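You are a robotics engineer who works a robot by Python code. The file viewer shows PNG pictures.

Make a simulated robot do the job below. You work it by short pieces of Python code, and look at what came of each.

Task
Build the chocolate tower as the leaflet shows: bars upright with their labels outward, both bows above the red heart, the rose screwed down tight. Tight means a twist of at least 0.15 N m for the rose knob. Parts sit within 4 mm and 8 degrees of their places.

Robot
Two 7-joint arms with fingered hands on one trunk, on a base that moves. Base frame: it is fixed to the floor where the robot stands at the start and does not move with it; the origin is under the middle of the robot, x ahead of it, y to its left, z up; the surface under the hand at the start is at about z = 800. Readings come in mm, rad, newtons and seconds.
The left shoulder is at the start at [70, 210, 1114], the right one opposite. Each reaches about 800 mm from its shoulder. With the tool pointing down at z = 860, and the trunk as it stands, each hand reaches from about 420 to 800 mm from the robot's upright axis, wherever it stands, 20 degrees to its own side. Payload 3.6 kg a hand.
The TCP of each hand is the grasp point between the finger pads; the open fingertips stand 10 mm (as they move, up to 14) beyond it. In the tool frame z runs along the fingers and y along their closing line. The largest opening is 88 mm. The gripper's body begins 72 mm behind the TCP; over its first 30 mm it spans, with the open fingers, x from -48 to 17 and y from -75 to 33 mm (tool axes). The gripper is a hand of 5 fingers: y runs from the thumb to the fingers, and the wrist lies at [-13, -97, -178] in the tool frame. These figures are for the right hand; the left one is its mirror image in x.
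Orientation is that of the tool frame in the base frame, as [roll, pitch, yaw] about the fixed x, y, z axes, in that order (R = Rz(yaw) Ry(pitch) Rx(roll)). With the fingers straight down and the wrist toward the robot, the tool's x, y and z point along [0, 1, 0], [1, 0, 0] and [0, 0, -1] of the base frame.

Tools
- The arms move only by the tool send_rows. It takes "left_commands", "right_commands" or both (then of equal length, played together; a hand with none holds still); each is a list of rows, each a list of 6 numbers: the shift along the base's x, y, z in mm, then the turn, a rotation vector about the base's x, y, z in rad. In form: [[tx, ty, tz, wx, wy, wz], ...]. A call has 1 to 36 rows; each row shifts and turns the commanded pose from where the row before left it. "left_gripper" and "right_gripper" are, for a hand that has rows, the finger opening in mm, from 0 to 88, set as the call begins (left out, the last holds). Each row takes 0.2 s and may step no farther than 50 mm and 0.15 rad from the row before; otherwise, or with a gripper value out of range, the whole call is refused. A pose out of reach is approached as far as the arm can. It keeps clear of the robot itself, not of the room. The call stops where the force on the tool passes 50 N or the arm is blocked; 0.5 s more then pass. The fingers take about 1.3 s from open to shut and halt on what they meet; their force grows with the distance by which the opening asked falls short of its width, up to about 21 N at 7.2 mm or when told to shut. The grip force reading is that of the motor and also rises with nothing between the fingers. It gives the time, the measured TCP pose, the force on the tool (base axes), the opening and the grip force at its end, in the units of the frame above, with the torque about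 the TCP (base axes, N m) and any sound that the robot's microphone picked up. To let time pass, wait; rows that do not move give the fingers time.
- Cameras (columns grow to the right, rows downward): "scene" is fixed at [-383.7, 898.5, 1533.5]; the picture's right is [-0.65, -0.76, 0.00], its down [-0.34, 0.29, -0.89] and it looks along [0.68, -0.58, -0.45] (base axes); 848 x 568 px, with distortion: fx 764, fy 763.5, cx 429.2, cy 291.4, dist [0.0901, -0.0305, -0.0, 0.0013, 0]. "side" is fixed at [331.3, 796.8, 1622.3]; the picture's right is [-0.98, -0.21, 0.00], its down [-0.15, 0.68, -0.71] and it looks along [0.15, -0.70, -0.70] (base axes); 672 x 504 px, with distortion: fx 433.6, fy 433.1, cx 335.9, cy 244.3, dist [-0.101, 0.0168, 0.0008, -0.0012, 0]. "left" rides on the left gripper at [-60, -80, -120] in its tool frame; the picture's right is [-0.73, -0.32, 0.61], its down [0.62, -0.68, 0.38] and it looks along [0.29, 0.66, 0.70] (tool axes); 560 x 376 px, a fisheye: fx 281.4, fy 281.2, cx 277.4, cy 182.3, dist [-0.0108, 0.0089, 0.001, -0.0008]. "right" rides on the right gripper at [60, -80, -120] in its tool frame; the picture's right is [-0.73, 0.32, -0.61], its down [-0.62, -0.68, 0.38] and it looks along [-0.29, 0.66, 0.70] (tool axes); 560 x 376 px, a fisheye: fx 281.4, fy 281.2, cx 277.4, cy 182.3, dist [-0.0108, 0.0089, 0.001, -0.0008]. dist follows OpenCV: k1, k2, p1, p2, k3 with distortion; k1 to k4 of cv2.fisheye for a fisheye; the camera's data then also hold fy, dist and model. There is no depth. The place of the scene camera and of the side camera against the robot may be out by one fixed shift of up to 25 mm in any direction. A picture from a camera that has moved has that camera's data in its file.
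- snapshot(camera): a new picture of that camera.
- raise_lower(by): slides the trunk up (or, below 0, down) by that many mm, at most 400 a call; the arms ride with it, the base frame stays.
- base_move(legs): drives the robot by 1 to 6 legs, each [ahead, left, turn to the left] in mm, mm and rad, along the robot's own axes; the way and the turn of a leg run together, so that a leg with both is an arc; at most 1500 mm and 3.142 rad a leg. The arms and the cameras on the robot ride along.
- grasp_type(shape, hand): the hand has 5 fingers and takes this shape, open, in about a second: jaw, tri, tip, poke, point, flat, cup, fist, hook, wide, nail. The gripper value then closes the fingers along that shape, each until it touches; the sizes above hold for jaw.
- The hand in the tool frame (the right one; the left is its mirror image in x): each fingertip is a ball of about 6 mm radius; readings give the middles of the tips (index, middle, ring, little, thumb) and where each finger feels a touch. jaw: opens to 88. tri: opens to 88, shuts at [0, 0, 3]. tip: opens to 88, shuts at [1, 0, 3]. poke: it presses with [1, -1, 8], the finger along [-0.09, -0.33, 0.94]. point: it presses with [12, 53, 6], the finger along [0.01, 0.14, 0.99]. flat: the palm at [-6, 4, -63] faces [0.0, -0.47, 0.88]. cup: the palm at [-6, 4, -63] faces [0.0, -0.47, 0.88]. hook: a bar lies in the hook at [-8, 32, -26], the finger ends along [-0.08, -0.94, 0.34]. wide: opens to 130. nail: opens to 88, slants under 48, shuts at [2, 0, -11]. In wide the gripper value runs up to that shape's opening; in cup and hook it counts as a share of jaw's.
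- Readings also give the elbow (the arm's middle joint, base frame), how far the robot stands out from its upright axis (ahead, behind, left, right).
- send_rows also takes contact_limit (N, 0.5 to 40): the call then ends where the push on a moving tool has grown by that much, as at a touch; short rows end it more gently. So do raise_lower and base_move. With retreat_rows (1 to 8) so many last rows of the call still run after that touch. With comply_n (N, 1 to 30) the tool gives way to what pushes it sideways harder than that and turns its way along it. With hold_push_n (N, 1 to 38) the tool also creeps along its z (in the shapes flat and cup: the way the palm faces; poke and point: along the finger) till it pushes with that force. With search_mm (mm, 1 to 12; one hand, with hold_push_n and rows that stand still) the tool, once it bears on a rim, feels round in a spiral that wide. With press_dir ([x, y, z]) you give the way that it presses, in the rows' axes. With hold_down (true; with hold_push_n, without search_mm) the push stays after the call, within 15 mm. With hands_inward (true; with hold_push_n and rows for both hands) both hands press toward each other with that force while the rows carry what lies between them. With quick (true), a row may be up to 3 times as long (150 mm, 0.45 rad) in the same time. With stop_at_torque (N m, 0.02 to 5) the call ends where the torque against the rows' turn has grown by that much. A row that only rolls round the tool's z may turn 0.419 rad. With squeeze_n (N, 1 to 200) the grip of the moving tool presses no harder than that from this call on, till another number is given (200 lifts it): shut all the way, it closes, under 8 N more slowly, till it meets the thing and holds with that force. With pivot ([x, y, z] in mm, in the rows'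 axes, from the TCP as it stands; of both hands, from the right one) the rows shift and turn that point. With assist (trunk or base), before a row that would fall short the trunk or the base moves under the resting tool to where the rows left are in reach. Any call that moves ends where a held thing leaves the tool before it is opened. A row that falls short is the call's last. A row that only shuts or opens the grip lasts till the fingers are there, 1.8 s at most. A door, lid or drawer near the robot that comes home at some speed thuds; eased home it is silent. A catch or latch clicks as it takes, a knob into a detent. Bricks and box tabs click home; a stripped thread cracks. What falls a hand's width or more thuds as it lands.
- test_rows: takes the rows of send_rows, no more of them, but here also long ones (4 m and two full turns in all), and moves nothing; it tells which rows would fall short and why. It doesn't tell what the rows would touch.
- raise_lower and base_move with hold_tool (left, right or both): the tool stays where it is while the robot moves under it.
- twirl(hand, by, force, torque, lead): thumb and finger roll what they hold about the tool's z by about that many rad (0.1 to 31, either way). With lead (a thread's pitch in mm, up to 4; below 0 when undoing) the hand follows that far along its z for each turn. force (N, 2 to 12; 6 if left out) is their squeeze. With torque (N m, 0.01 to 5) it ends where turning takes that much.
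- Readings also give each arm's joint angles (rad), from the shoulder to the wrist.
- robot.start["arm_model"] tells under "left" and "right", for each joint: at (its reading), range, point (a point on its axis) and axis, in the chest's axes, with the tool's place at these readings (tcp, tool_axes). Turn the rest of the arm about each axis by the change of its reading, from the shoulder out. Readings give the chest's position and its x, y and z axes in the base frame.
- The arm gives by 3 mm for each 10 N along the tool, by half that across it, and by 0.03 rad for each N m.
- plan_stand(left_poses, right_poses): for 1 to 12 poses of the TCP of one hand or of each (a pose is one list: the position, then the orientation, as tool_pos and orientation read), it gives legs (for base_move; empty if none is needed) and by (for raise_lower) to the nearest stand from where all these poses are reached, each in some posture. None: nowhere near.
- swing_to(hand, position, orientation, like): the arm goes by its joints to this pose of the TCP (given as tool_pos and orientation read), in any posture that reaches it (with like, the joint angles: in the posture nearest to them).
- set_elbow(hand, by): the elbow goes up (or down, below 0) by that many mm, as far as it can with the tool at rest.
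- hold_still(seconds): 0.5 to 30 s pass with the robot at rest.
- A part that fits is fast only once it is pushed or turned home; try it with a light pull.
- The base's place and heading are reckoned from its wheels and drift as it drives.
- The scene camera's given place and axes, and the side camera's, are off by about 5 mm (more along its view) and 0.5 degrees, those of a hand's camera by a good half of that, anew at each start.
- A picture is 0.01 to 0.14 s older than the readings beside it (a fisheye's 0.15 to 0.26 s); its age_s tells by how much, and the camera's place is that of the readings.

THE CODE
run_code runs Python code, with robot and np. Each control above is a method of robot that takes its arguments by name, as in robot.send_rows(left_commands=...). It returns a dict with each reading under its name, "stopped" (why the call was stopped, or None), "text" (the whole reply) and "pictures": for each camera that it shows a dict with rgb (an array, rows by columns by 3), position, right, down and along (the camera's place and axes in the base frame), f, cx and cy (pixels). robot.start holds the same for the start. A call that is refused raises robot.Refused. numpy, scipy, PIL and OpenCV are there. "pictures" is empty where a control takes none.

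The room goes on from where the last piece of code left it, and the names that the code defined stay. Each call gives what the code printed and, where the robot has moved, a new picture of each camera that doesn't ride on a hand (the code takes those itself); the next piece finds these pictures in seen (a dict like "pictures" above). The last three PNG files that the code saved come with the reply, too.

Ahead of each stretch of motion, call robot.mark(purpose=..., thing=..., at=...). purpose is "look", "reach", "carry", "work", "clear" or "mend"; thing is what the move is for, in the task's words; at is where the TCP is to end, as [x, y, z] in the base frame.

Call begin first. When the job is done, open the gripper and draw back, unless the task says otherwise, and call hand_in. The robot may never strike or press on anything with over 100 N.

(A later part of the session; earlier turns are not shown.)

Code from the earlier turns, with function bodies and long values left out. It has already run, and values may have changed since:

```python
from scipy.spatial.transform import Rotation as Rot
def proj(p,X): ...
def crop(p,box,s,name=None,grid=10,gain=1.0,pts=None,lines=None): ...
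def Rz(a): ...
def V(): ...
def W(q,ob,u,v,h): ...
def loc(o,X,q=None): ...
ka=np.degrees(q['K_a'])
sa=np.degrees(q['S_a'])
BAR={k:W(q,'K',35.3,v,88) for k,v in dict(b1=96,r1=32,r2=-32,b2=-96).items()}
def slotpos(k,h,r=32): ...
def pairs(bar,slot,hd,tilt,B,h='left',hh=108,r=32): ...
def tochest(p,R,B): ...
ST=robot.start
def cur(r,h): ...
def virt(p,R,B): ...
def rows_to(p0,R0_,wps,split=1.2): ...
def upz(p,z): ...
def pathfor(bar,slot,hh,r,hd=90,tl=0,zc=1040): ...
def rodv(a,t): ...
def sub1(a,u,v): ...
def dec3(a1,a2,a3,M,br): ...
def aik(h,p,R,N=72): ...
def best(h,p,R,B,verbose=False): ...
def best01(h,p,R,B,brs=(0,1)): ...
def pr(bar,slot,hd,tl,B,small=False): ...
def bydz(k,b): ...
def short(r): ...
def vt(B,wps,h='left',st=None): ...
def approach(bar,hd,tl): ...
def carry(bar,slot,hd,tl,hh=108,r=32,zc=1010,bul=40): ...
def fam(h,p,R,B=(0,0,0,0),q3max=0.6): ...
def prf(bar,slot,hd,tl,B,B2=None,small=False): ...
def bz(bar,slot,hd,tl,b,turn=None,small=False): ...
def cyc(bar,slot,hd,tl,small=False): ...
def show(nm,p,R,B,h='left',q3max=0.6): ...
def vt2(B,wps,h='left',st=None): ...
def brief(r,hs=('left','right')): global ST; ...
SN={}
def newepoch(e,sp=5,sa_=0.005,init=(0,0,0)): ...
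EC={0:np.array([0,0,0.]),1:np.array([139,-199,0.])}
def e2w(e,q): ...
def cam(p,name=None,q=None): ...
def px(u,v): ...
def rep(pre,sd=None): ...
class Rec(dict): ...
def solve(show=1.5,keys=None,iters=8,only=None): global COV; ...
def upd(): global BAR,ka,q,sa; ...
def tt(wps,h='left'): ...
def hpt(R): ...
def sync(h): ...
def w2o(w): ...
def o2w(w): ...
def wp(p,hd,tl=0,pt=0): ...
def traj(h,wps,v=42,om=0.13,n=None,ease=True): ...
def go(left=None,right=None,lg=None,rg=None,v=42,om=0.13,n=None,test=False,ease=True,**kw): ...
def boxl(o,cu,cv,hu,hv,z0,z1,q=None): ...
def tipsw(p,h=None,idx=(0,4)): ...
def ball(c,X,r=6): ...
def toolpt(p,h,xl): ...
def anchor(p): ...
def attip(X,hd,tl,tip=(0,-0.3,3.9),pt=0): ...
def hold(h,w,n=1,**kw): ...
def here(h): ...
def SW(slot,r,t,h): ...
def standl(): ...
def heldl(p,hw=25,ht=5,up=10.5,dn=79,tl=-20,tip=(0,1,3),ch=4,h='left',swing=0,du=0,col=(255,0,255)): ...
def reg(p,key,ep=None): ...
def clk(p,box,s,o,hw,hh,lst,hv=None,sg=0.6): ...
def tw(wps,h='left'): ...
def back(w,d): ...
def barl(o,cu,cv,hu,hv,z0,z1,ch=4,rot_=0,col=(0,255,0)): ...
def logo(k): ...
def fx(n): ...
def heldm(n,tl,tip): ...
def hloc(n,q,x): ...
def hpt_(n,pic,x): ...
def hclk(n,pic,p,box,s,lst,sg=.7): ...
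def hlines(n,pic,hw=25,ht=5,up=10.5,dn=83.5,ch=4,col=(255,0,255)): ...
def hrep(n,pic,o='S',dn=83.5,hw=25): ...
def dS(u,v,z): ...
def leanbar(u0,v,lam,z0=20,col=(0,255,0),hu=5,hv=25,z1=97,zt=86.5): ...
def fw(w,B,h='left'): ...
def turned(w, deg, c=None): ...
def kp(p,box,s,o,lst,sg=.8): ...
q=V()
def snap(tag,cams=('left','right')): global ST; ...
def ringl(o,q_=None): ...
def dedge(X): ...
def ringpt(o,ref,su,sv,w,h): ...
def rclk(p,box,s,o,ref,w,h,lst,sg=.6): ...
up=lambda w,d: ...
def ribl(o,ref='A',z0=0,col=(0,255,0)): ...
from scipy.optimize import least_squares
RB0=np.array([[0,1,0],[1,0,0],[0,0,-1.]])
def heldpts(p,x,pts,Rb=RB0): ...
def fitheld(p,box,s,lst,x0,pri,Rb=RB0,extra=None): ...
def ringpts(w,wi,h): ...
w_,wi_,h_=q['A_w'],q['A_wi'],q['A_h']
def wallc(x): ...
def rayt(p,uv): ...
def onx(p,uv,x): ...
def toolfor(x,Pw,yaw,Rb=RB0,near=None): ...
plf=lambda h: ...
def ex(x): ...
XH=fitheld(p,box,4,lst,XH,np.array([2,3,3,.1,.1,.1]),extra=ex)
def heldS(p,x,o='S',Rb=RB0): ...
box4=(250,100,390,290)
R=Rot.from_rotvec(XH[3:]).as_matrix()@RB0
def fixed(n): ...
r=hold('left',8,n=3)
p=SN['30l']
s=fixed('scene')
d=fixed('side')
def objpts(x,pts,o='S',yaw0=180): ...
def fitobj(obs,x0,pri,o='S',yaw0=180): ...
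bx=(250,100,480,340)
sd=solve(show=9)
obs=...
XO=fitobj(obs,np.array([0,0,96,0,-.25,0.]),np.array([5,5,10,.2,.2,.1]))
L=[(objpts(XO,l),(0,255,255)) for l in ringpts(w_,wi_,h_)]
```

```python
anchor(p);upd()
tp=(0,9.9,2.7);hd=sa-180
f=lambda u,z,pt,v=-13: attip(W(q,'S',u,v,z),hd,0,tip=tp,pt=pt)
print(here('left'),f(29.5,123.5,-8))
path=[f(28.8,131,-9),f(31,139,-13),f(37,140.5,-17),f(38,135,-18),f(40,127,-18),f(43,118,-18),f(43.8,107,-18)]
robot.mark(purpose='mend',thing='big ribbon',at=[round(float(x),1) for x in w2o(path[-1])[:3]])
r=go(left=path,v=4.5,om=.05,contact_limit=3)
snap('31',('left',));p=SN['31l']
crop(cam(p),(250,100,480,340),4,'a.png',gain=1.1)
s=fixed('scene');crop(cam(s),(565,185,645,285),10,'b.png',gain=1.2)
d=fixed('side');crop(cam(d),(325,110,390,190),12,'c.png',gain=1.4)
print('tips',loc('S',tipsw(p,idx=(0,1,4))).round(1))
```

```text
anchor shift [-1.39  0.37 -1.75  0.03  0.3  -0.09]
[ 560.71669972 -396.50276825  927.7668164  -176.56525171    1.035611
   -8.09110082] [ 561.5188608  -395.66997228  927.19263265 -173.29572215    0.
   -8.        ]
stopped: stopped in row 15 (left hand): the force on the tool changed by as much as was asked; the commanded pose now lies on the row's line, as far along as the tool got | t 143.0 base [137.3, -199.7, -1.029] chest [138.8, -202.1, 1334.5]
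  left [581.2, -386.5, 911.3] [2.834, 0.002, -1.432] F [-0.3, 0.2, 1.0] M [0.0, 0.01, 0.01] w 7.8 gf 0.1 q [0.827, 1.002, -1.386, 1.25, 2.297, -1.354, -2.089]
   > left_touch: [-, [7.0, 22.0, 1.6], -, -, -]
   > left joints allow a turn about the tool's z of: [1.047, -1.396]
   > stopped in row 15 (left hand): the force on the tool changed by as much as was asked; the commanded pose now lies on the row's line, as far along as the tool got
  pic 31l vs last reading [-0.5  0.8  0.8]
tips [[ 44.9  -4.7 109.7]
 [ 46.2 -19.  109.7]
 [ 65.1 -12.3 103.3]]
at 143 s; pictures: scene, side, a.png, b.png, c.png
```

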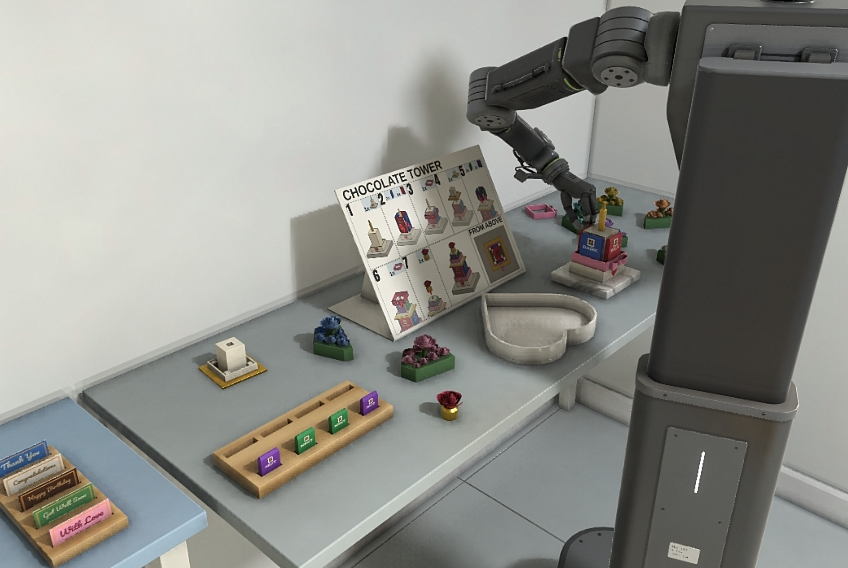

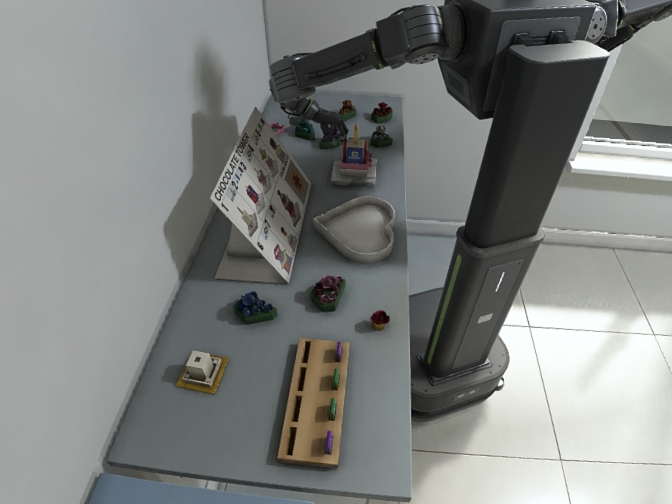

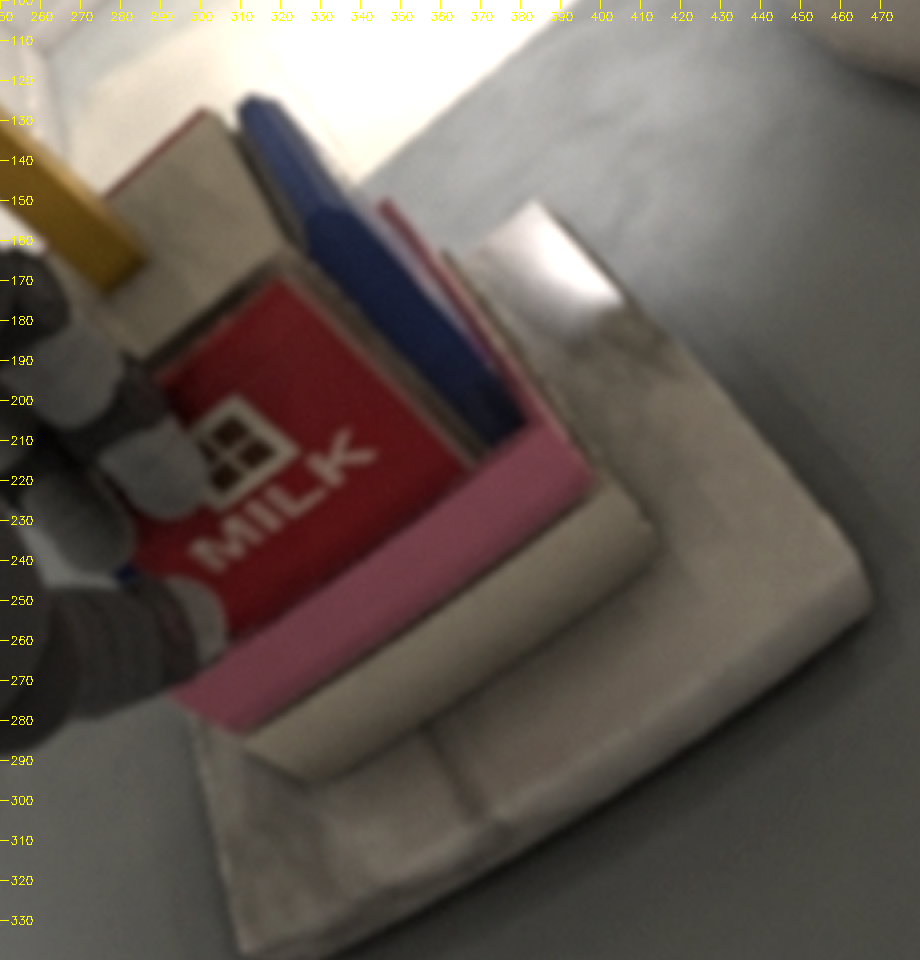

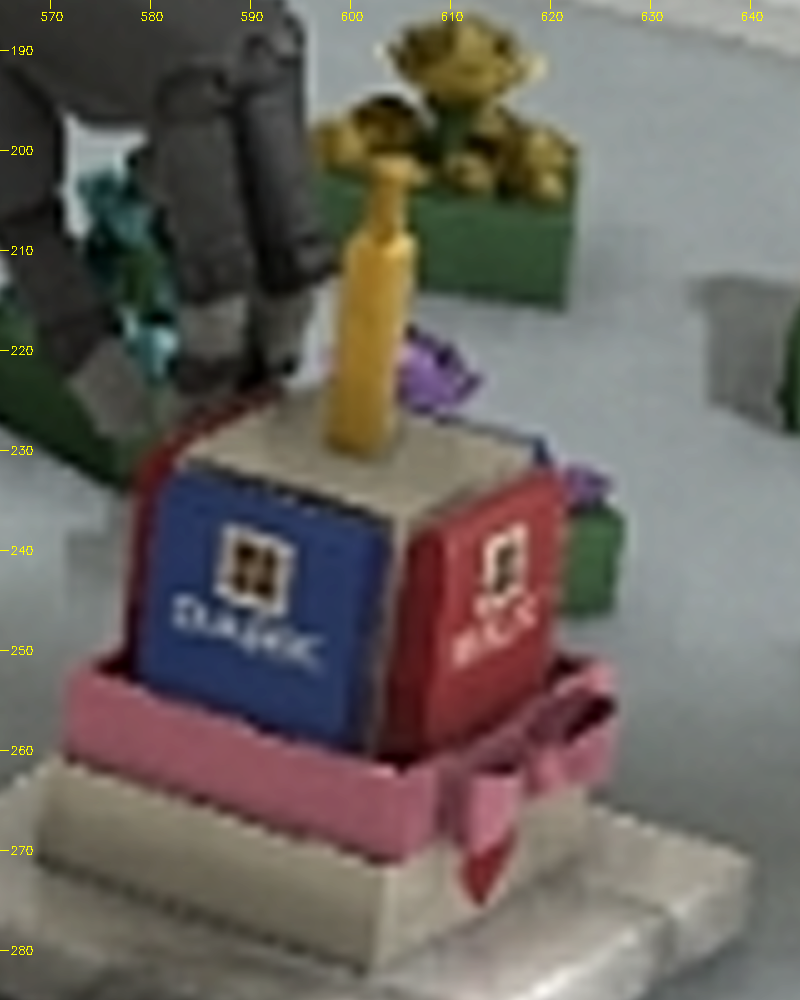

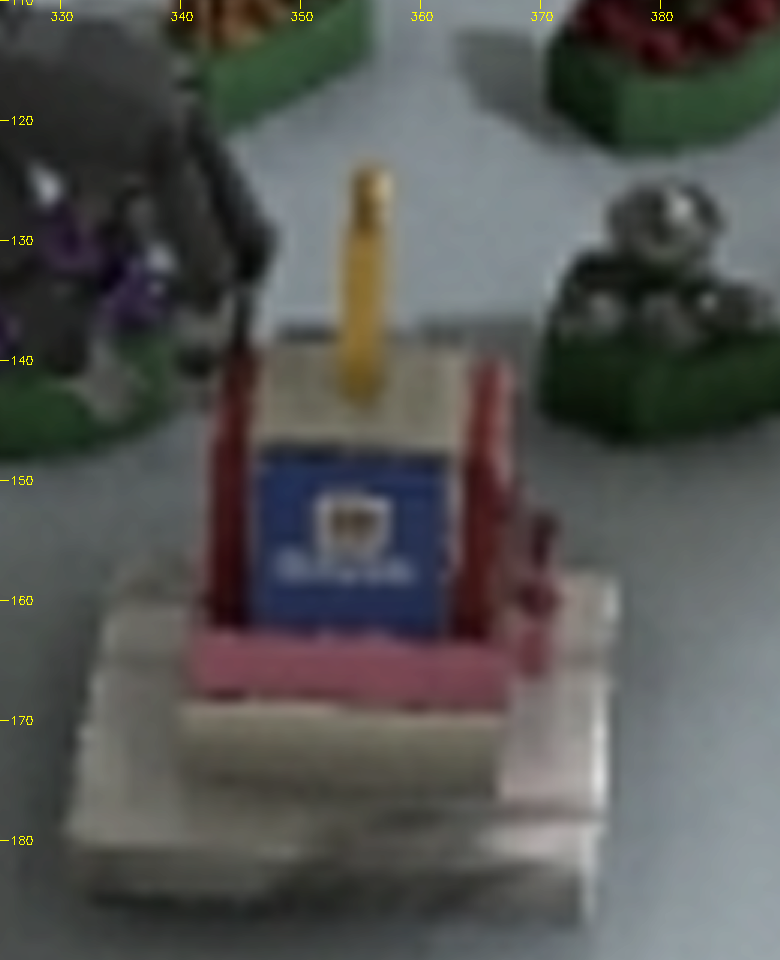

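```python
clk(p,bx,4,'S','pl','ph',[(-1,1,538,199),(1,1,864,566)])
clk(p,bx,4,'S','w','ph',[(1,1,664,545),(1,-1,311,785)])
clk(p,bx,4,'S','r','ch',[(1,1,148,260),(1,-1,109,294)])
sd=solve(show=9);rep(('31l',),sd);upd()
obs=[(cam(p),bx,4,.7,[((w_,-w_,h_),385,198),((-w_,-w_,0),594,481),((-wi_,-wi_,h_),536,421),((-w_,w_,0),232,738),((-w_,w_,h_),165,688)]),
(cam(s),(565,185),10,.7,[((-w_,-w_,h_),72,675),((-w_,-w_,0),63,752),((w_,-w_,0),395,862),((w_,w_,h_),617,667)]),
(cam(d),(325,110),12,.7,[((-w_,-w_,h_),190,636),((-w_,-w_,0),190,695),((w_,-w_,0),505,712)])]
XO=fitobj(obs,np.array([0,0,47,0,0,0.]),np.array([5,5,10,.2,.2,.1]))
L=[(objpts(XO,l),(0,255,255)) for l in ringpts(w_,wi_,h_)]+boxl('S',0,0,q['S_w'],q['S_w'],q['S_ph'],q['S_wh'])
crop(cam(p),(270,130,440,310),5.5,'a.png',gain=1.5,lines=L)
crop(cam(p),(270,130,440,310),5.5,'c.png',gain=1.5)
crop(cam(s),(565,185,645,285),10,'b.png',gain=1.2,lines=L)
```

```text
{'31l_p0': (-0.5, 0.6), '31l_r0': (0.0, 0.0017), '31l_p1': (-1.3, 0.6), '31l_r1': (0.0008, 0.0017), '31l_p2': (-0.2, 0.5), '31l_r2': (0.0018, 0.0016)}
obj [-1.7 -1.9 47.3] [-0.5 -0.3  0.5] sd [0.6 0.4 0.6] [0.8 0.6 0.5] res [ 1.2 -0.3  1.3 -0.7 -2.8  0.4 -1.2 -0.5  0.3  4.  -0.5 -0.1 -0.3  0.1
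  0.9  0.5 -0.6 -0.5  0.6 -0.   0.5  0.   0.7  0.1]
at 143 s; pictures: a.png, c.png, b.png
```

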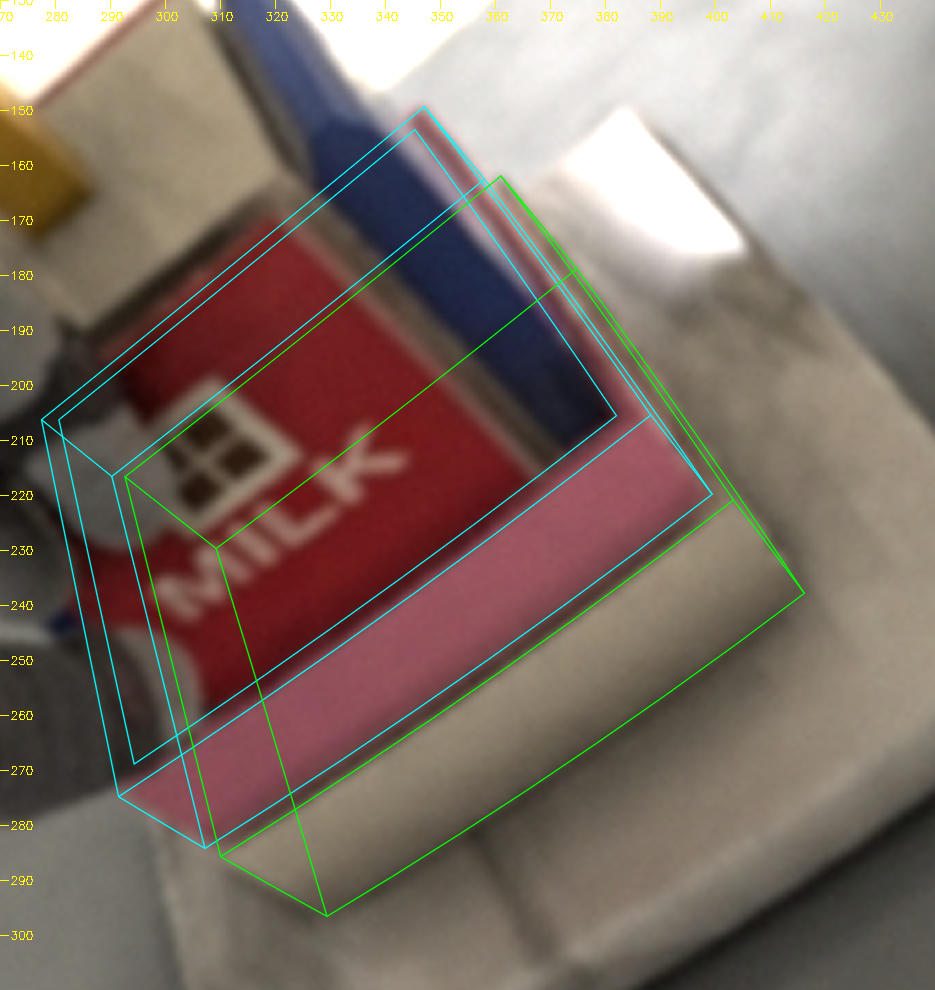

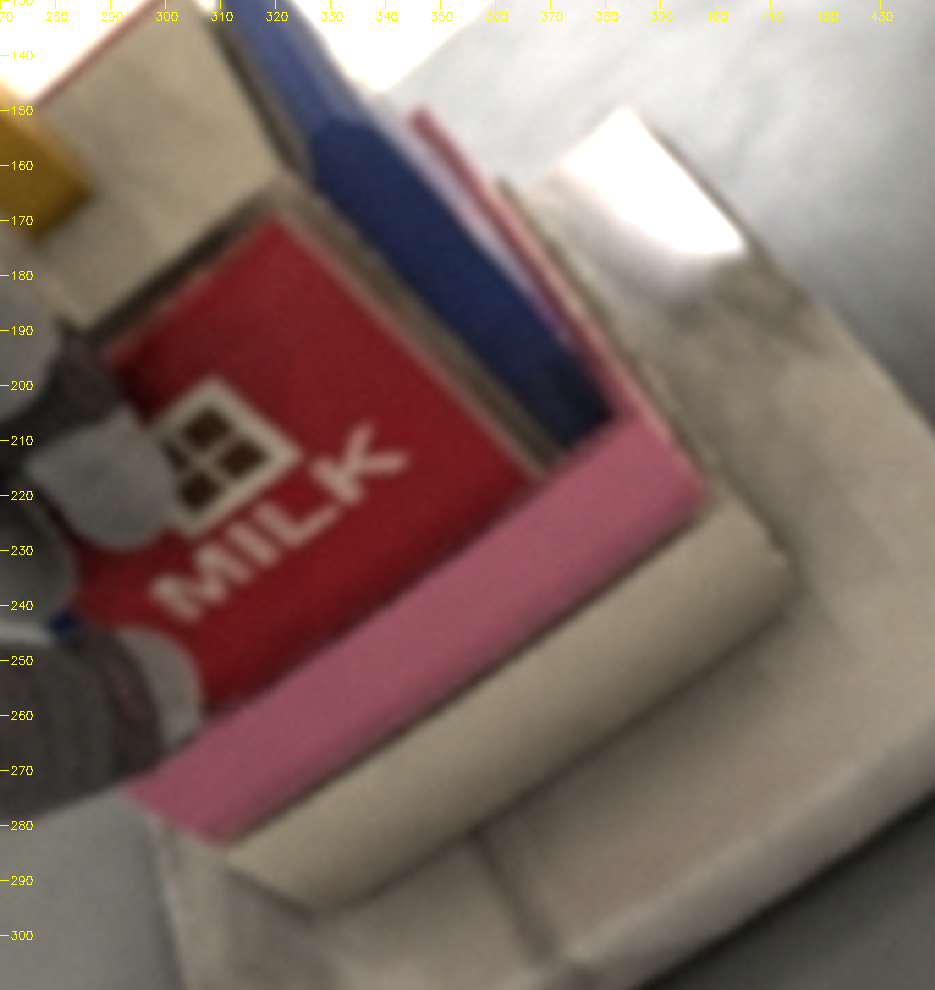

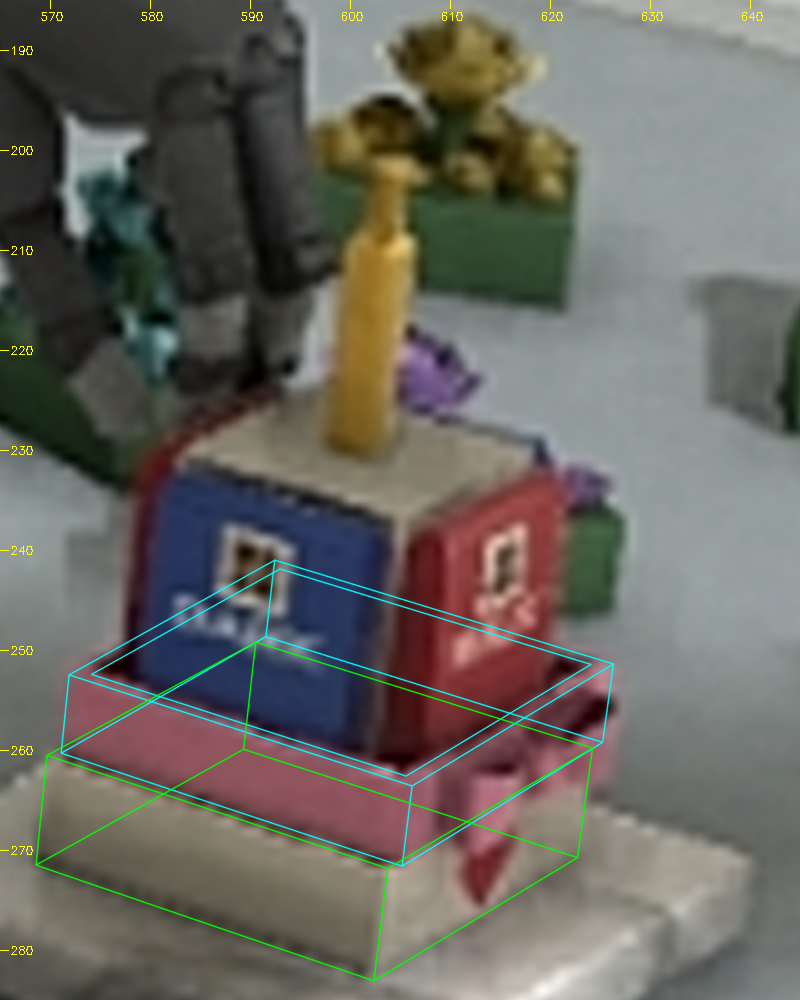

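```python
ta=np.degrees(q['T_a']);print([round(q[k],1) for k in('T_x','T_y','T_pl','T_t','T_w','T_wh','T_c','T_ch')],ta)
for th in(-60,-45,-30,-15,0):
  for dz in(60,120,170,224):
    B=(139,-199,np.radians(th),dz)
    a=[fw(attip(W(q,'T',0,0,40),ta+k,0,tip=(0,0,3),pt=pt),B) for k in(0,90) for pt in(0,-10,-20)]
    b=[min(fw(attip(W(q,'S',0,0,z+40),sa+k,0,tip=(0,0,3),pt=pt),B) for z in(117,195)) for k in(0,-90) for pt in(0,-10,-20)]
    print(th,dz,'pick',a,'place',b)
```

```text
[703.6, 393.4, 43.5, 2.5, 31.2, 15.0, 18.3, 52.2] 2.092049967200455
-60 60 pick [-1.0, -1.0, -1.0, 0.47, 0.57, 0.31] place [-1.0, -1.0, -1.0, -1.0, -1.0, -1.0]
-60 120 pick [-1.0, -1.0, -1.0, -1.0, 0.55, 0.67] place [-1.0, -1.0, -0.09, -1.0, -1.0, -1.0]
-60 170 pick [-1.0, -1.0, -1.0, -1.0, -1.0, -1.0] place [-0.04, -0.07, -0.08, -1.0, -1.0, -1.0]
-60 224 pick [-1.0, -1.0, -1.0, -1.0, -1.0, -1.0] place [-0.05, -0.07, -0.04, 0.01, -1.0, -1.0]
-45 60 pick [0.33, 0.28, 0.21, -4.4, -4.42, -4.35] place [0.12, 0.1, 0.08, 0.09, -1.0, -1.0]
-45 120 pick [-1.0, -1.0, -1.0, -0.01, 0.05, 0.21] place [0.1, 0.04, 0.01, 0.08, 0.0, -1.0]
-45 170 pick [-1.0, -1.0, -1.0, 0.45, 0.63, 0.67] place [0.08, 0.01, -0.01, 0.11, 0.05, 0.02]
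-45 224 pick [-1.0, -1.0, -1.0, -1.0, -1.0, -1.0] place [0.04, -0.01, -0.04, 0.18, 0.13, 0.13]
-30 60 pick [-4.55, -4.48, -4.42, -4.36, 0.13, 0.09] place [0.23, 0.19, 0.04, 0.3, 0.21, 0.13]
-30 120 pick [0.62, 0.71, 0.6, 0.56, 0.46, 0.36] place [0.19, 0.15, -0.0, 0.3, 0.21, 0.15]
-30 170 pick [-1.0, 0.33, 0.32, 0.64, 0.59, 0.49] place [0.16, 0.09, -0.01, 0.32, 0.25, 0.21]
-30 224 pick [-1.0, -1.0, -1.0, -1.0, -1.0, -1.0] place [0.12, 0.05, -0.02, 0.38, 0.33, 0.3]
-15 60 pick [0.79, 0.76, 0.79, 0.28, 0.23, 0.15] place [0.17, 0.07, -0.05, 0.54, 0.44, 0.35]
-15 120 pick [0.69, 0.81, 0.85, 0.44, 0.35, 0.26] place [0.15, 0.03, -0.1, 0.53, 0.44, 0.37]
-15 170 pick [-1.0, 0.51, 0.54, 0.5, 0.46, 0.38] place [0.12, 0.01, -0.06, 0.56, 0.48, 0.43]
-15 224 pick [-1.0, -1.0, -1.0, -1.0, -1.0, -1.0] place [0.1, -0.0, -0.07, 0.61, 0.55, 0.51]
0 60 pick [0.74, 0.9, 0.98, 0.3, 0.26, 0.23] place [0.02, -0.06, -0.15, 0.47, 0.57, 0.59]
0 120 pick [0.45, 0.67, 0.74, 0.32, 0.36, 0.34] place [-0.01, -0.1, -0.14, 0.47, 0.56, 0.61]
0 170 pick [-1.0, -1.0, -1.0, -1.0, -1.0, -1.0] place [-0.02, -0.11, -0.16, 0.46, 0.56, 0.64]
0 224 pick [-1.0, -1.0, -1.0, -1.0, -1.0, -1.0] place [-0.02, -0.1, -0.09, 0.45, 0.54, 0.61]
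at 143 s; pictures: none, as the robot has not moved
```

```python
TL=(-30,-20,-10,0,10,20,30,45)
tipS=(0,0,3)
def slotp(slot,r=23.5,t=0,h=157): return SW(slot,r,t,h)
for th in(0,-12,-24):
  for dz in(170,224):
    B=(139,-199,np.radians(th),dz);print('---',th,dz,'tilts',TL)
    for nm,k in(('E+',90),('E-',-90)):
        for b in('p1','g1','g2','p2'):
            print(nm,b,[fw(attip(BAR[b],ka+k,tl,tipS),B) for tl in TL])
    for nm,slot,k in(('E+','left',0),('E+','back',-90),('E+','right',-180),('E-','right',0),('E-','front',-90),('E+','front',90)):
        print(nm,slot,[min(fw(attip(slotp(slot,h=h),sa+k,tl,tipS),B) for h in(157,195)) for tl in TL])
```

```text
--- 0 170 tilts (-30, -20, -10, 0, 10, 20, 30, 45)
E+ p1 [0.48, 0.54, 0.45, 0.6, 0.48, 0.36, 0.3, 0.18]
E+ g1 [0.5, 0.42, 0.34, 0.42, 0.32, 0.25, 0.19, 0.08]
E+ g2 [0.49, 0.3, 0.31, 0.28, 0.21, 0.12, 0.07, -0.0]
E+ p2 [0.43, 0.22, 0.16, 0.15, 0.11, 0.05, 0.03, -0.02]
E- p1 [-1.0, -1.0, -1.0, -1.0, -1.0, -1.0, -1.0, -1.0]
E- g1 [-1.0, -1.0, -1.0, -1.0, -1.0, 0.06, 0.11, 0.06]
E- g2 [-1.0, -1.0, 0.06, 0.22, 0.33, 0.41, 0.44, 0.39]
E- p2 [-0.06, 0.13, 0.29, 0.42, 0.54, 0.38, 0.35, 0.54]
E+ left [0.2, 0.15, 0.09, 0.01, -0.07, -0.17, -0.27, -0.45]
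E+ back [0.38, 0.42, 0.45, 0.46, 0.46, 0.44, 0.38, 0.25]
E+ right [-1.0, -1.0, -1.0, -1.0, -0.01, 0.14, 0.26, 0.4]
E- right [0.16, 0.1, 0.02, -0.06, -0.16, -0.27, -0.38, -1.0]
E- front [0.43, 0.45, 0.46, 0.46, 0.43, 0.38, 0.3, 0.16]
E+ front [-0.45, -0.42, -0.41, -0.42, -1.0, -1.0, -1.0, -1.0]
--- 0 224 tilts (-30, -20, -10, 0, 10, 20, 30, 45)
E+ p1 [0.67, 0.68, 0.72, 0.7, 0.59, 0.5, 0.4, -1.0]
E+ g1 [0.66, 0.55, 0.53, 0.55, 0.46, 0.36, 0.29, 0.18]
E+ g2 [0.65, 0.44, 0.35, 0.37, 0.31, 0.28, 0.19, 0.09]
E+ p2 [0.56, 0.39, 0.2, 0.25, 0.22, 0.16, 0.13, 0.06]
E- p1 [-1.0, -1.0, -1.0, -1.0, -1.0, -1.0, -1.0, -1.0]
E- g1 [-1.0, -1.0, -1.0, -1.0, -1.0, -1.0, -1.0, -1.0]
E- g2 [-1.0, -1.0, -1.0, 0.14, 0.28, 0.36, 0.37, 0.31]
E- p2 [-1.0, 0.08, 0.28, 0.43, 0.56, 0.63, 0.64, 0.58]
E+ left [0.19, 0.15, 0.09, 0.01, -0.08, -0.18, -0.28, -1.0]
E+ back [0.32, 0.38, 0.42, 0.44, 0.45, 0.45, 0.4, 0.31]
E+ right [-1.0, -1.0, -1.0, -1.0, -0.12, 0.09, 0.22, 0.35]
E- right [0.17, 0.11, 0.04, -0.05, -0.16, -0.27, -1.0, -1.0]
E- front [0.39, 0.43, 0.45, 0.45, 0.44, 0.4, 0.33, 0.29]
E+ front [-0.45, -0.43, -0.44, -1.0, -1.0, -1.0, -1.0, -1.0]
--- -12 170 tilts (-30, -20, -10, 0, 10, 20, 30, 45)
E+ p1 [0.0, -0.06, 0.01, 0.17, 0.27, 0.53, 0.42, 0.27]
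E+ g1 [0.0, -0.06, 0.01, 0.16, 0.15, 0.15, 0.27, 0.17]
E+ g2 [0.12, 0.12, 0.2, 0.1, 0.06, 0.08, 0.14, 0.08]
E+ p2 [0.27, 0.24, 0.08, 0.03, 0.02, 0.06, 0.03, -0.01]
E- p1 [-1.0, -1.0, -1.0, -1.0, -1.0, -1.0, -1.0, -1.0]
E- g1 [-1.0, -1.0, -1.0, -1.0, -1.0, -1.0, -0.06, -1.0]
E- g2 [-1.0, -0.2, 0.05, 0.19, 0.28, 0.16, 0.22, 0.19]
E- p2 [-0.02, 0.16, 0.31, 0.15, 0.1, 0.0, -0.05, 0.03]
E+ left [0.17, 0.2, 0.17, 0.12, 0.04, -0.05, -0.13, -0.29]
E+ back [0.68, 0.72, 0.72, 0.7, 0.62, 0.53, 0.42, 0.23]
E+ right [-1.0, -1.0, -0.1, 0.12, 0.29, 0.42, 0.53, 0.67]
E- right [0.19, 0.19, 0.13, 0.07, -0.02, -0.13, -0.23, -0.42]
E- front [0.71, 0.71, 0.67, 0.59, 0.52, 0.46, 0.32, 0.16]
E+ front [-0.29, -0.24, -0.2, -0.19, -0.22, -0.28, -0.48, -1.0]
--- -12 224 tilts (-30, -20, -10, 0, 10, 20, 30, 45)
E+ p1 [0.81, 0.45, 0.41, 0.6, 0.79, 0.66, 0.53, -1.0]
E+ g1 [0.62, 0.32, 0.38, 0.39, 0.63, 0.53, 0.41, 0.26]
E+ g2 [0.43, 0.36, 0.32, 0.32, 0.46, 0.37, 0.29, 0.19]
E+ p2 [0.39, 0.39, 0.2, 0.3, 0.31, 0.27, 0.19, 0.12]
E- p1 [-1.0, -1.0, -1.0, -1.0, -1.0, -1.0, -1.0, -1.0]
E- g1 [-1.0, -1.0, -1.0, -1.0, -1.0, -1.0, -1.0, -1.0]
E- g2 [-1.0, -1.0, -1.0, 0.09, 0.22, 0.27, 0.27, 0.17]
E- p2 [-1.0, 0.1, 0.29, 0.43, 0.52, 0.52, 0.46, 0.37]
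E+ left [0.17, 0.16, 0.15, 0.1, 0.03, -0.06, -0.15, -0.31]
E+ back [0.65, 0.68, 0.7, 0.7, 0.65, 0.54, 0.42, 0.32]
E+ right [-1.0, -1.0, -1.0, 0.09, 0.26, 0.39, 0.5, 0.63]
E- right [0.2, 0.18, 0.12, 0.05, -0.03, -0.12, -0.23, -1.0]
E- front [0.68, 0.7, 0.69, 0.66, 0.58, 0.46, 0.33, 0.29]
E+ front [-0.29, -0.25, -0.22, -0.21, -0.22, -0.34, -1.0, -1.0]
--- -24 170 tilts (-30, -20, -10, 0, 10, 20, 30, 45)
E+ p1 [0.67, -0.25, -0.27, -0.26, -0.15, 0.09, 0.68, 0.43]
E+ g1 [-0.24, -0.32, -0.4, -0.47, -0.38, -0.06, 0.05, 0.34]
E+ g2 [-0.21, -0.24, -0.37, -4.54, -4.5, -0.05, -0.04, 0.21]
E+ p2 [-0.08, -0.1, -0.1, -0.09, -0.05, -0.09, -0.09, 0.07]
E- p1 [-1.0, -1.0, -1.0, -1.0, -1.0, -1.0, -1.0, -1.0]
E- g1 [-1.0, -1.0, -1.0, -1.0, -1.0, -1.0, -1.0, -1.0]
E- g2 [-1.0, -1.0, -0.07, 0.08, 0.1, 0.07, 0.03, 0.04]
E- p2 [-0.06, 0.13, 0.03, -0.16, -0.26, -0.27, 0.11, -0.0]
E+ left [0.1, 0.14, 0.16, 0.18, 0.15, 0.07, -0.01, -0.17]
E+ back [0.75, 0.7, 0.6, 0.51, 0.44, 0.38, 0.32, 0.19]
E+ right [-1.0, -0.08, 0.13, 0.29, 0.42, 0.53, 0.62, 0.75]
E- right [0.13, 0.18, 0.2, 0.16, 0.09, 0.02, -0.09, -0.25]
E- front [0.67, 0.57, 0.48, 0.4, 0.34, 0.3, 0.23, 0.18]
E+ front [-0.14, -0.07, -0.02, -0.01, -0.03, -0.09, -0.19, -0.41]
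--- -24 224 tilts (-30, -20, -10, 0, 10, 20, 30, 45)
E+ p1 [0.73, 0.76, 0.71, 0.49, 0.93, 0.78, 0.53, -1.0]
E+ g1 [0.59, 0.75, 0.46, 0.23, 0.49, 0.76, 0.62, 0.4]
E+ g2 [0.42, 0.57, 0.08, 0.1, 0.15, 0.58, 0.48, 0.33]
E+ p2 [0.26, 0.39, 0.25, 0.13, 0.07, 0.44, 0.37, 0.23]
E- p1 [-1.0, -1.0, -1.0, -1.0, -1.0, -1.0, -1.0, -1.0]
E- g1 [-1.0, -1.0, -1.0, -1.0, -1.0, -1.0, -1.0, -1.0]
E- g2 [-1.0, -1.0, -1.0, -1.0, 0.04, 0.1, 0.08, -1.0]
E- p2 [-1.0, 0.04, 0.22, 0.33, 0.34, 0.3, 0.25, 0.16]
E+ left [0.16, 0.11, 0.13, 0.13, 0.12, 0.06, -0.02, -0.18]
E+ back [0.79, 0.78, 0.69, 0.59, 0.52, 0.47, 0.32, 0.31]
E+ right [-1.0, -0.11, 0.14, 0.31, 0.43, 0.54, 0.64, 0.75]
E- right [0.15, 0.14, 0.17, 0.14, 0.08, 0.01, -0.1, -0.25]
E- front [0.77, 0.66, 0.56, 0.49, 0.43, 0.38, 0.22, 0.3]
E+ front [-0.14, -0.08, -0.03, -0.01, -0.01, -0.08, -0.19, -1.0]
at 143 s; pictures: none, as the robot has not moved
```

```python
print({k:v for k,v in ST.items() if not k.startswith(('left','right','pictures','text'))})
def marg(B):
    o={}
    o['Tp']=max(fw(attip(W(q,'T',0,0,42),ta,0,tip=tipS,pt=pt),B) for pt in(-10,-15))
    o['Tp90']=max(fw(attip(W(q,'T',0,0,42),ta+90,tl,tip=tipS),B) for tl in(0,15))
    o['Tpl']=min(fw(attip(W(q,'S',0,0,z+42),sa-90,0,tip=tipS,pt=-12),B) for z in(117,195))
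    for b,tl in(('p1',-10),('g1',-5),('g2',-15)): o[b]=fw(attip(BAR[b],ka+90,tl,tipS),B)
    o['p2']=fw(attip(BAR['p2'],ka-90,20,tipS),B)
    for slot,k,tl in(('left',0,-15),('back',-90,-10),('right',-180,-5),('front',-90,20)): o[slot]=min(fw(attip(slotp(slot,h=h),sa+k,tl,tipS),B) for h in(157,195))
    return o
for th in(-18,-22,-26,-30):
  for dz in(185,200,215,240):
    print(th,dz,marg((139,-199,np.radians(th),dz)))
```

```text
{'stopped': "stopped in row 15 (left hand): the force on the tool changed by as much as was asked; the commanded pose now lies on the row's line, as far along as the tool got", 'clock': 143.0, 'trunk travel left (down, up)': [-870.0, 70.0], 'robot x, y, heading': [137.3, -199.7, -1.029], 'stands out': [512.0, 267.0, 519.0, 579.0], 'chest position': [138.8, -202.1, 1334.5], 'chest axes': [[0.5172, -0.8559, -0.002], [0.8559, 0.5172, 0.0001], [0.0009, -0.0018, 1.0]], 'stopped in row 15 (left hand)': "the force on the tool changed by as much as was asked; the commanded pose now lies on the row's line, as far along as the tool got"}
-18 185 {'Tp': 0.4, 'Tp90': 0.44, 'Tpl': 0.43, 'p1': -0.04, 'g1': -0.1, 'g2': 0.02, 'p2': -0.05, 'left': 0.17, 'back': 0.72, 'right': 0.15, 'front': 0.41}
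-18 200 {'Tp': -1.0, 'Tp90': -1.0, 'Tpl': 0.45, 'p1': 0.06, 'g1': 0.05, 'g2': 0.1, 'p2': 0.24, 'left': 0.15, 'back': 0.74, 'right': 0.15, 'front': 0.42}
-18 215 {'Tp': -1.0, 'Tp90': -1.0, 'Tpl': 0.47, 'p1': 0.32, 'g1': 0.14, 'g2': 0.17, 'p2': 0.41, 'left': 0.16, 'back': 0.75, 'right': 0.14, 'front': 0.43}
-18 240 {'Tp': -1.0, 'Tp90': -1.0, 'Tpl': 0.52, 'p1': 0.44, 'g1': 0.3, 'g2': 0.3, 'p2': 0.43, 'left': 0.13, 'back': 0.78, 'right': 0.13, 'front': 0.42}
-22 185 {'Tp': 0.36, 'Tp90': 0.51, 'Tpl': 0.37, 'p1': -0.16, 'g1': -0.23, 'g2': -0.1, 'p2': -0.15, 'left': 0.15, 'back': 0.65, 'right': 0.21, 'front': 0.35}
-22 200 {'Tp': -1.0, 'Tp90': 0.32, 'Tpl': 0.39, 'p1': 0.35, 'g1': -0.07, 'g2': -0.02, 'p2': 0.28, 'left': 0.13, 'back': 0.68, 'right': 0.2, 'front': 0.38}
-22 215 {'Tp': -1.0, 'Tp90': -1.0, 'Tpl': 0.41, 'p1': 0.64, 'g1': 0.02, 'g2': 0.06, 'p2': 0.32, 'left': 0.13, 'back': 0.7, 'right': 0.21, 'front': 0.39}
-22 240 {'Tp': -1.0, 'Tp90': -1.0, 'Tpl': 0.46, 'p1': 0.65, 'g1': 0.18, 'g2': 0.47, 'p2': 0.37, 'left': 0.11, 'back': 0.75, 'right': 0.2, 'front': 0.38}
-26 185 {'Tp': -1.0, 'Tp90': 0.54, 'Tpl': 0.31, 'p1': 0.36, 'g1': -0.29, 'g2': -0.21, 'p2': 0.17, 'left': 0.13, 'back': 0.59, 'right': 0.25, 'front': 0.3}
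-26 200 {'Tp': -1.0, 'Tp90': 0.38, 'Tpl': 0.33, 'p1': 0.61, 'g1': -0.14, 'g2': -0.13, 'p2': 0.22, 'left': 0.1, 'back': 0.61, 'right': 0.26, 'front': 0.32}
-26 215 {'Tp': -1.0, 'Tp90': -1.0, 'Tpl': 0.36, 'p1': 0.7, 'g1': -0.05, 'g2': -0.04, 'p2': 0.25, 'left': 0.1, 'back': 0.64, 'right': 0.25, 'front': 0.35}
-26 240 {'Tp': -1.0, 'Tp90': -1.0, 'Tpl': 0.4, 'p1': 0.81, 'g1': 0.39, 'g2': 0.56, 'p2': 0.3, 'left': 0.1, 'back': 0.68, 'right': 0.26, 'front': 0.36}
-30 185 {'Tp': -1.0, 'Tp90': 0.55, 'Tpl': 0.26, 'p1': 0.6, 'g1': -0.29, 'g2': -0.27, 'p2': 0.1, 'left': 0.1, 'back': 0.53, 'right': 0.27, 'front': 0.24}
-30 200 {'Tp': -1.0, 'Tp90': 0.39, 'Tpl': 0.28, 'p1': 0.65, 'g1': -0.2, 'g2': -0.18, 'p2': 0.15, 'left': 0.08, 'back': 0.55, 'right': 0.29, 'front': 0.27}
-30 215 {'Tp': -1.0, 'Tp90': -1.0, 'Tpl': 0.3, 'p1': 0.69, 'g1': 0.57, 'g2': 0.66, 'p2': 0.19, 'left': 0.07, 'back': 0.57, 'right': 0.29, 'front': 0.3}
-30 240 {'Tp': -1.0, 'Tp90': -1.0, 'Tpl': 0.34, 'p1': 0.74, 'g1': 0.57, 'g2': 0.68, 'p2': 0.24, 'left': 0.07, 'back': 0.62, 'right': 0.3, 'front': 0.33}
at 143 s; pictures: none, as the robot has not moved
```

```python
anchor(p)
print([np.round([q[f'lf{i}{j}'] for j in range(3)]) for i in(1,2,3,4)])
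h0=here('left');print(h0)
path=[h0+dS(5,0,22)+np.r_[0,0,0,0,0,2],wp((584,-392,985),-150,0,-8),wp((572,-372,1030),-88,0,0)]
robot.mark(purpose='clear',thing='big ribbon',at=[round(float(x),1) for x in w2o(path[-1])[:3]])
r=go(left=path,v=30)
tp_=attip(W(q,'T',0,0,41),ta,0,tip=tipS)
robot.mark(purpose='reach',thing='upper tier',at=[round(float(x),1) for x in tp_[:3]])
r=robot.base_move(legs=[[0,0,float(np.radians(42))]]);brief(r)
```

```text
anchor shift [-1.   -0.51  0.62  0.08  0.02 -0.18]
[array([ 794., -283., 1064.]), array([ 645., -299.,  806.]), array([596., 116., 804.]), array([ 744.,  136., 1065.])]
[ 5.76219243e+02 -3.95100854e+02  9.11923315e+02 -1.73030312e+02
 -9.25822777e-02 -1.78070536e+01]
stopped: None | t 146.6 base [137.3, -199.7, -1.029] chest [137.2, -200.9, 1334.0]
  left [576.2, -364.0, 1029.0] [3.141, 0.002, 0.052] F [-0.3, 0.1, -0.1] M [-0.04, 0.06, 0.02] w 7.6 gf 0.1 q [0.841, 1.625, -1.377, 2.346, 0.862, -0.574, 0.541]
   > left joints allow a turn about the tool's z of: [0.0, -0.873]
  err left [ 0.6 -0.  -1. ] [-0.04  0.11 -0.08] tips [[-8.1, 9.7, 3.1], [-0.4, -11.5, 3.0]]
stopped: None | t 149.1 base [134.6, -197.7, -0.305] chest [139.1, -199.8, 1334.5]
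  left [573.4, -32.0, 1030.5] [-3.141, 0.001, 0.778] F [-0.5, 0.0, 0.7] M [-0.01, -0.04, -0.02] w 7.6 gf 0.1 q [0.841, 1.625, -1.377, 2.347, 0.862, -0.576, 0.539]
  right [360.5, -675.3, 975.7] [-3.141, 0.002, 1.788] F [0.1, 0.1, 0.2] M [0.05, -0.03, 0.0] w 87.9 gf 0.0 q [-0.199, 1.803, -0.67, 2.049, -1.932, 0.052, -3.002]
at 149 s; pictures: scene, side
```

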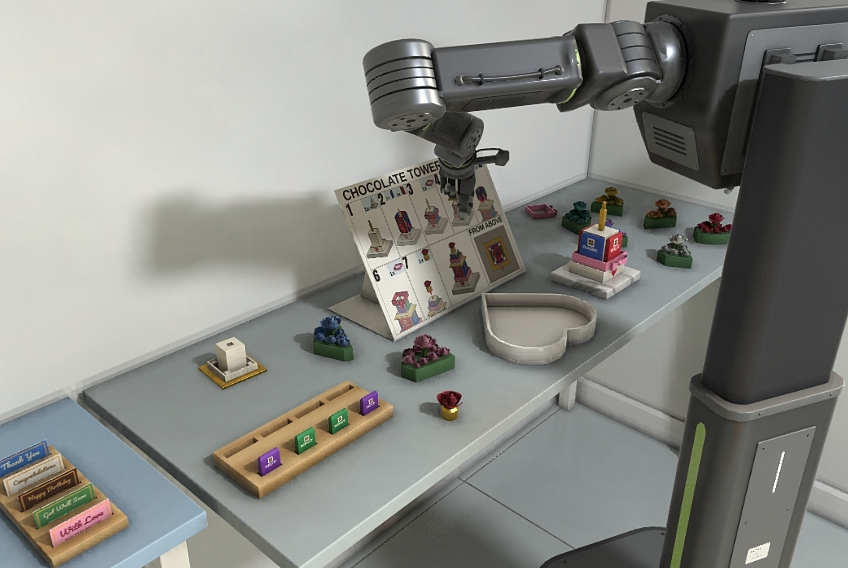

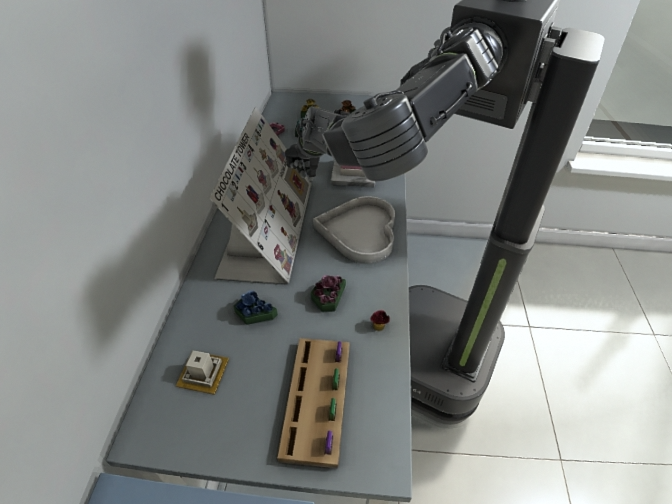

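```python
EP=3;EC[3]=np.array([134.6,-197.7,0.]);newepoch(3,6,0.02,(0,0,-0.006));sync('left');sync('right')
snap('32');pl_,pr_=SN['32l'],SN['32r']
def ctr(p,X,hw,hh):
    u,v=proj(cam(p),X);return (int(u-hw),int(v-hh),int(u+hw),int(v+hh))
print(proj(cam(pl_),W(q,'S',0,0,60)),proj(cam(pr_),W(q,'S',0,0,60)))
crop(cam(pl_),(0,0,560,376),2,'a.png',grid=50,lines=standl())
crop(cam(pr_),(0,0,560,376),2,'b.png',grid=50,lines=standl())
```

```text
pic 32l vs last reading [0.7 0.1 0.4]
  pic 32r vs last reading [-0.5  1.   1.2]
[439.78772228  31.01263409] [144.04716573  12.94659021]
at 149 s; pictures: a.png, b.png
```

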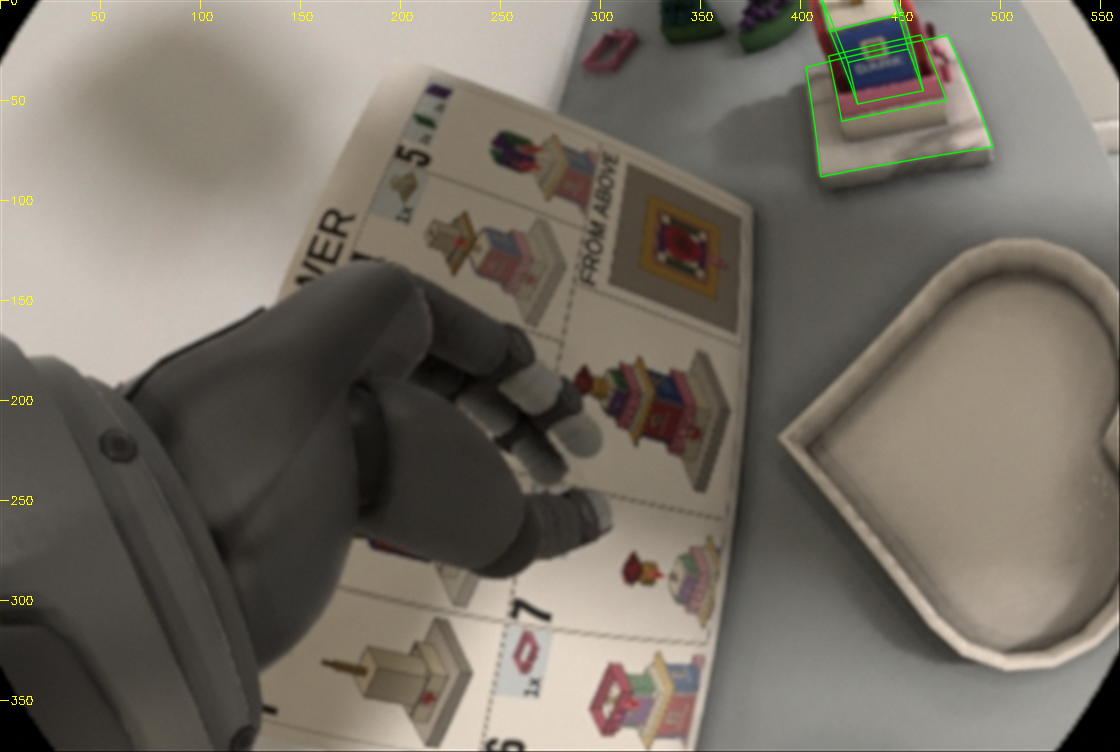

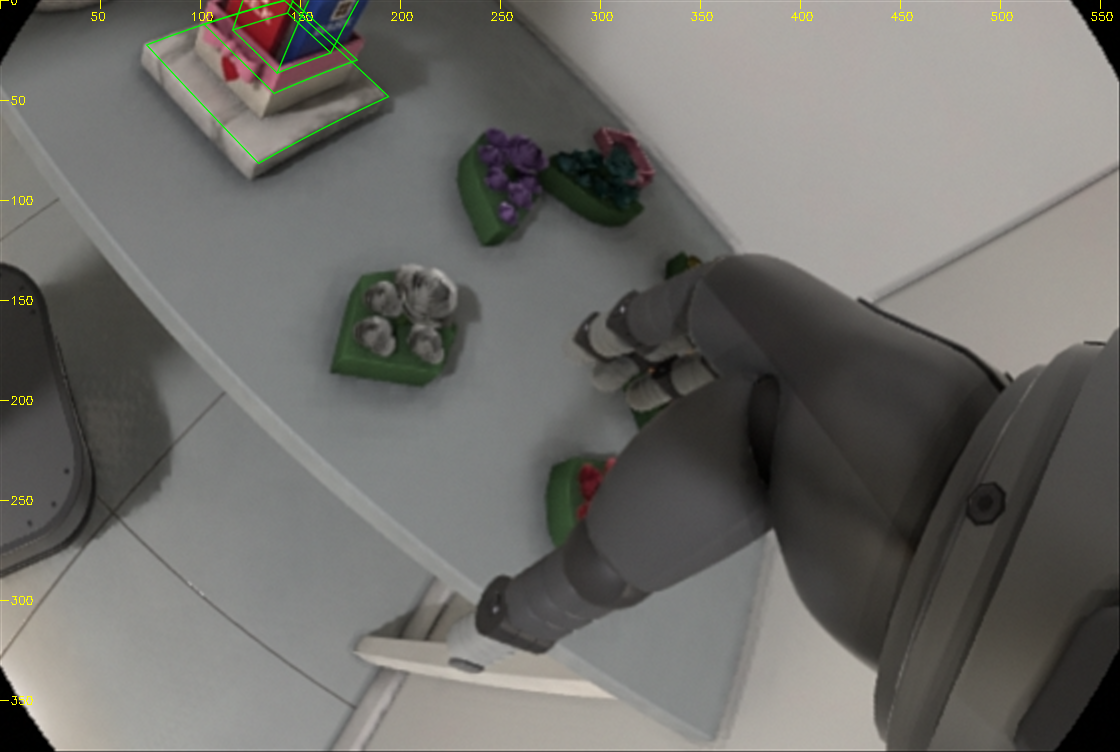

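```python
bl=(390,0,510,110);br=(60,0,210,100)
crop(cam(pl_),bl,8,'a.png',gain=1.2);crop(cam(pr_),br,7,'b.png',gain=1.2)
print(proj(cam(pl_),np.array([W(q,'S',a*69.3,b*69.3,20) for a,b in((1,1),(-1,1),(-1,-1),(1,-1))])).round(1))
print(proj(cam(pr_),np.array([W(q,'S',a*69.3,b*69.3,20) for a,b in((1,1),(-1,1),(-1,-1),(1,-1))])).round(1))
```

```text
[[410.3  88.2]
 [496.3  73.3]
 [473.6  17.6]
 [402.8  33.5]]
[[141.9   0. ]
 [ 73.2  22.3]
 [129.1  81.4]
 [194.   48.1]]
at 149 s; pictures: a.png, b.png
```

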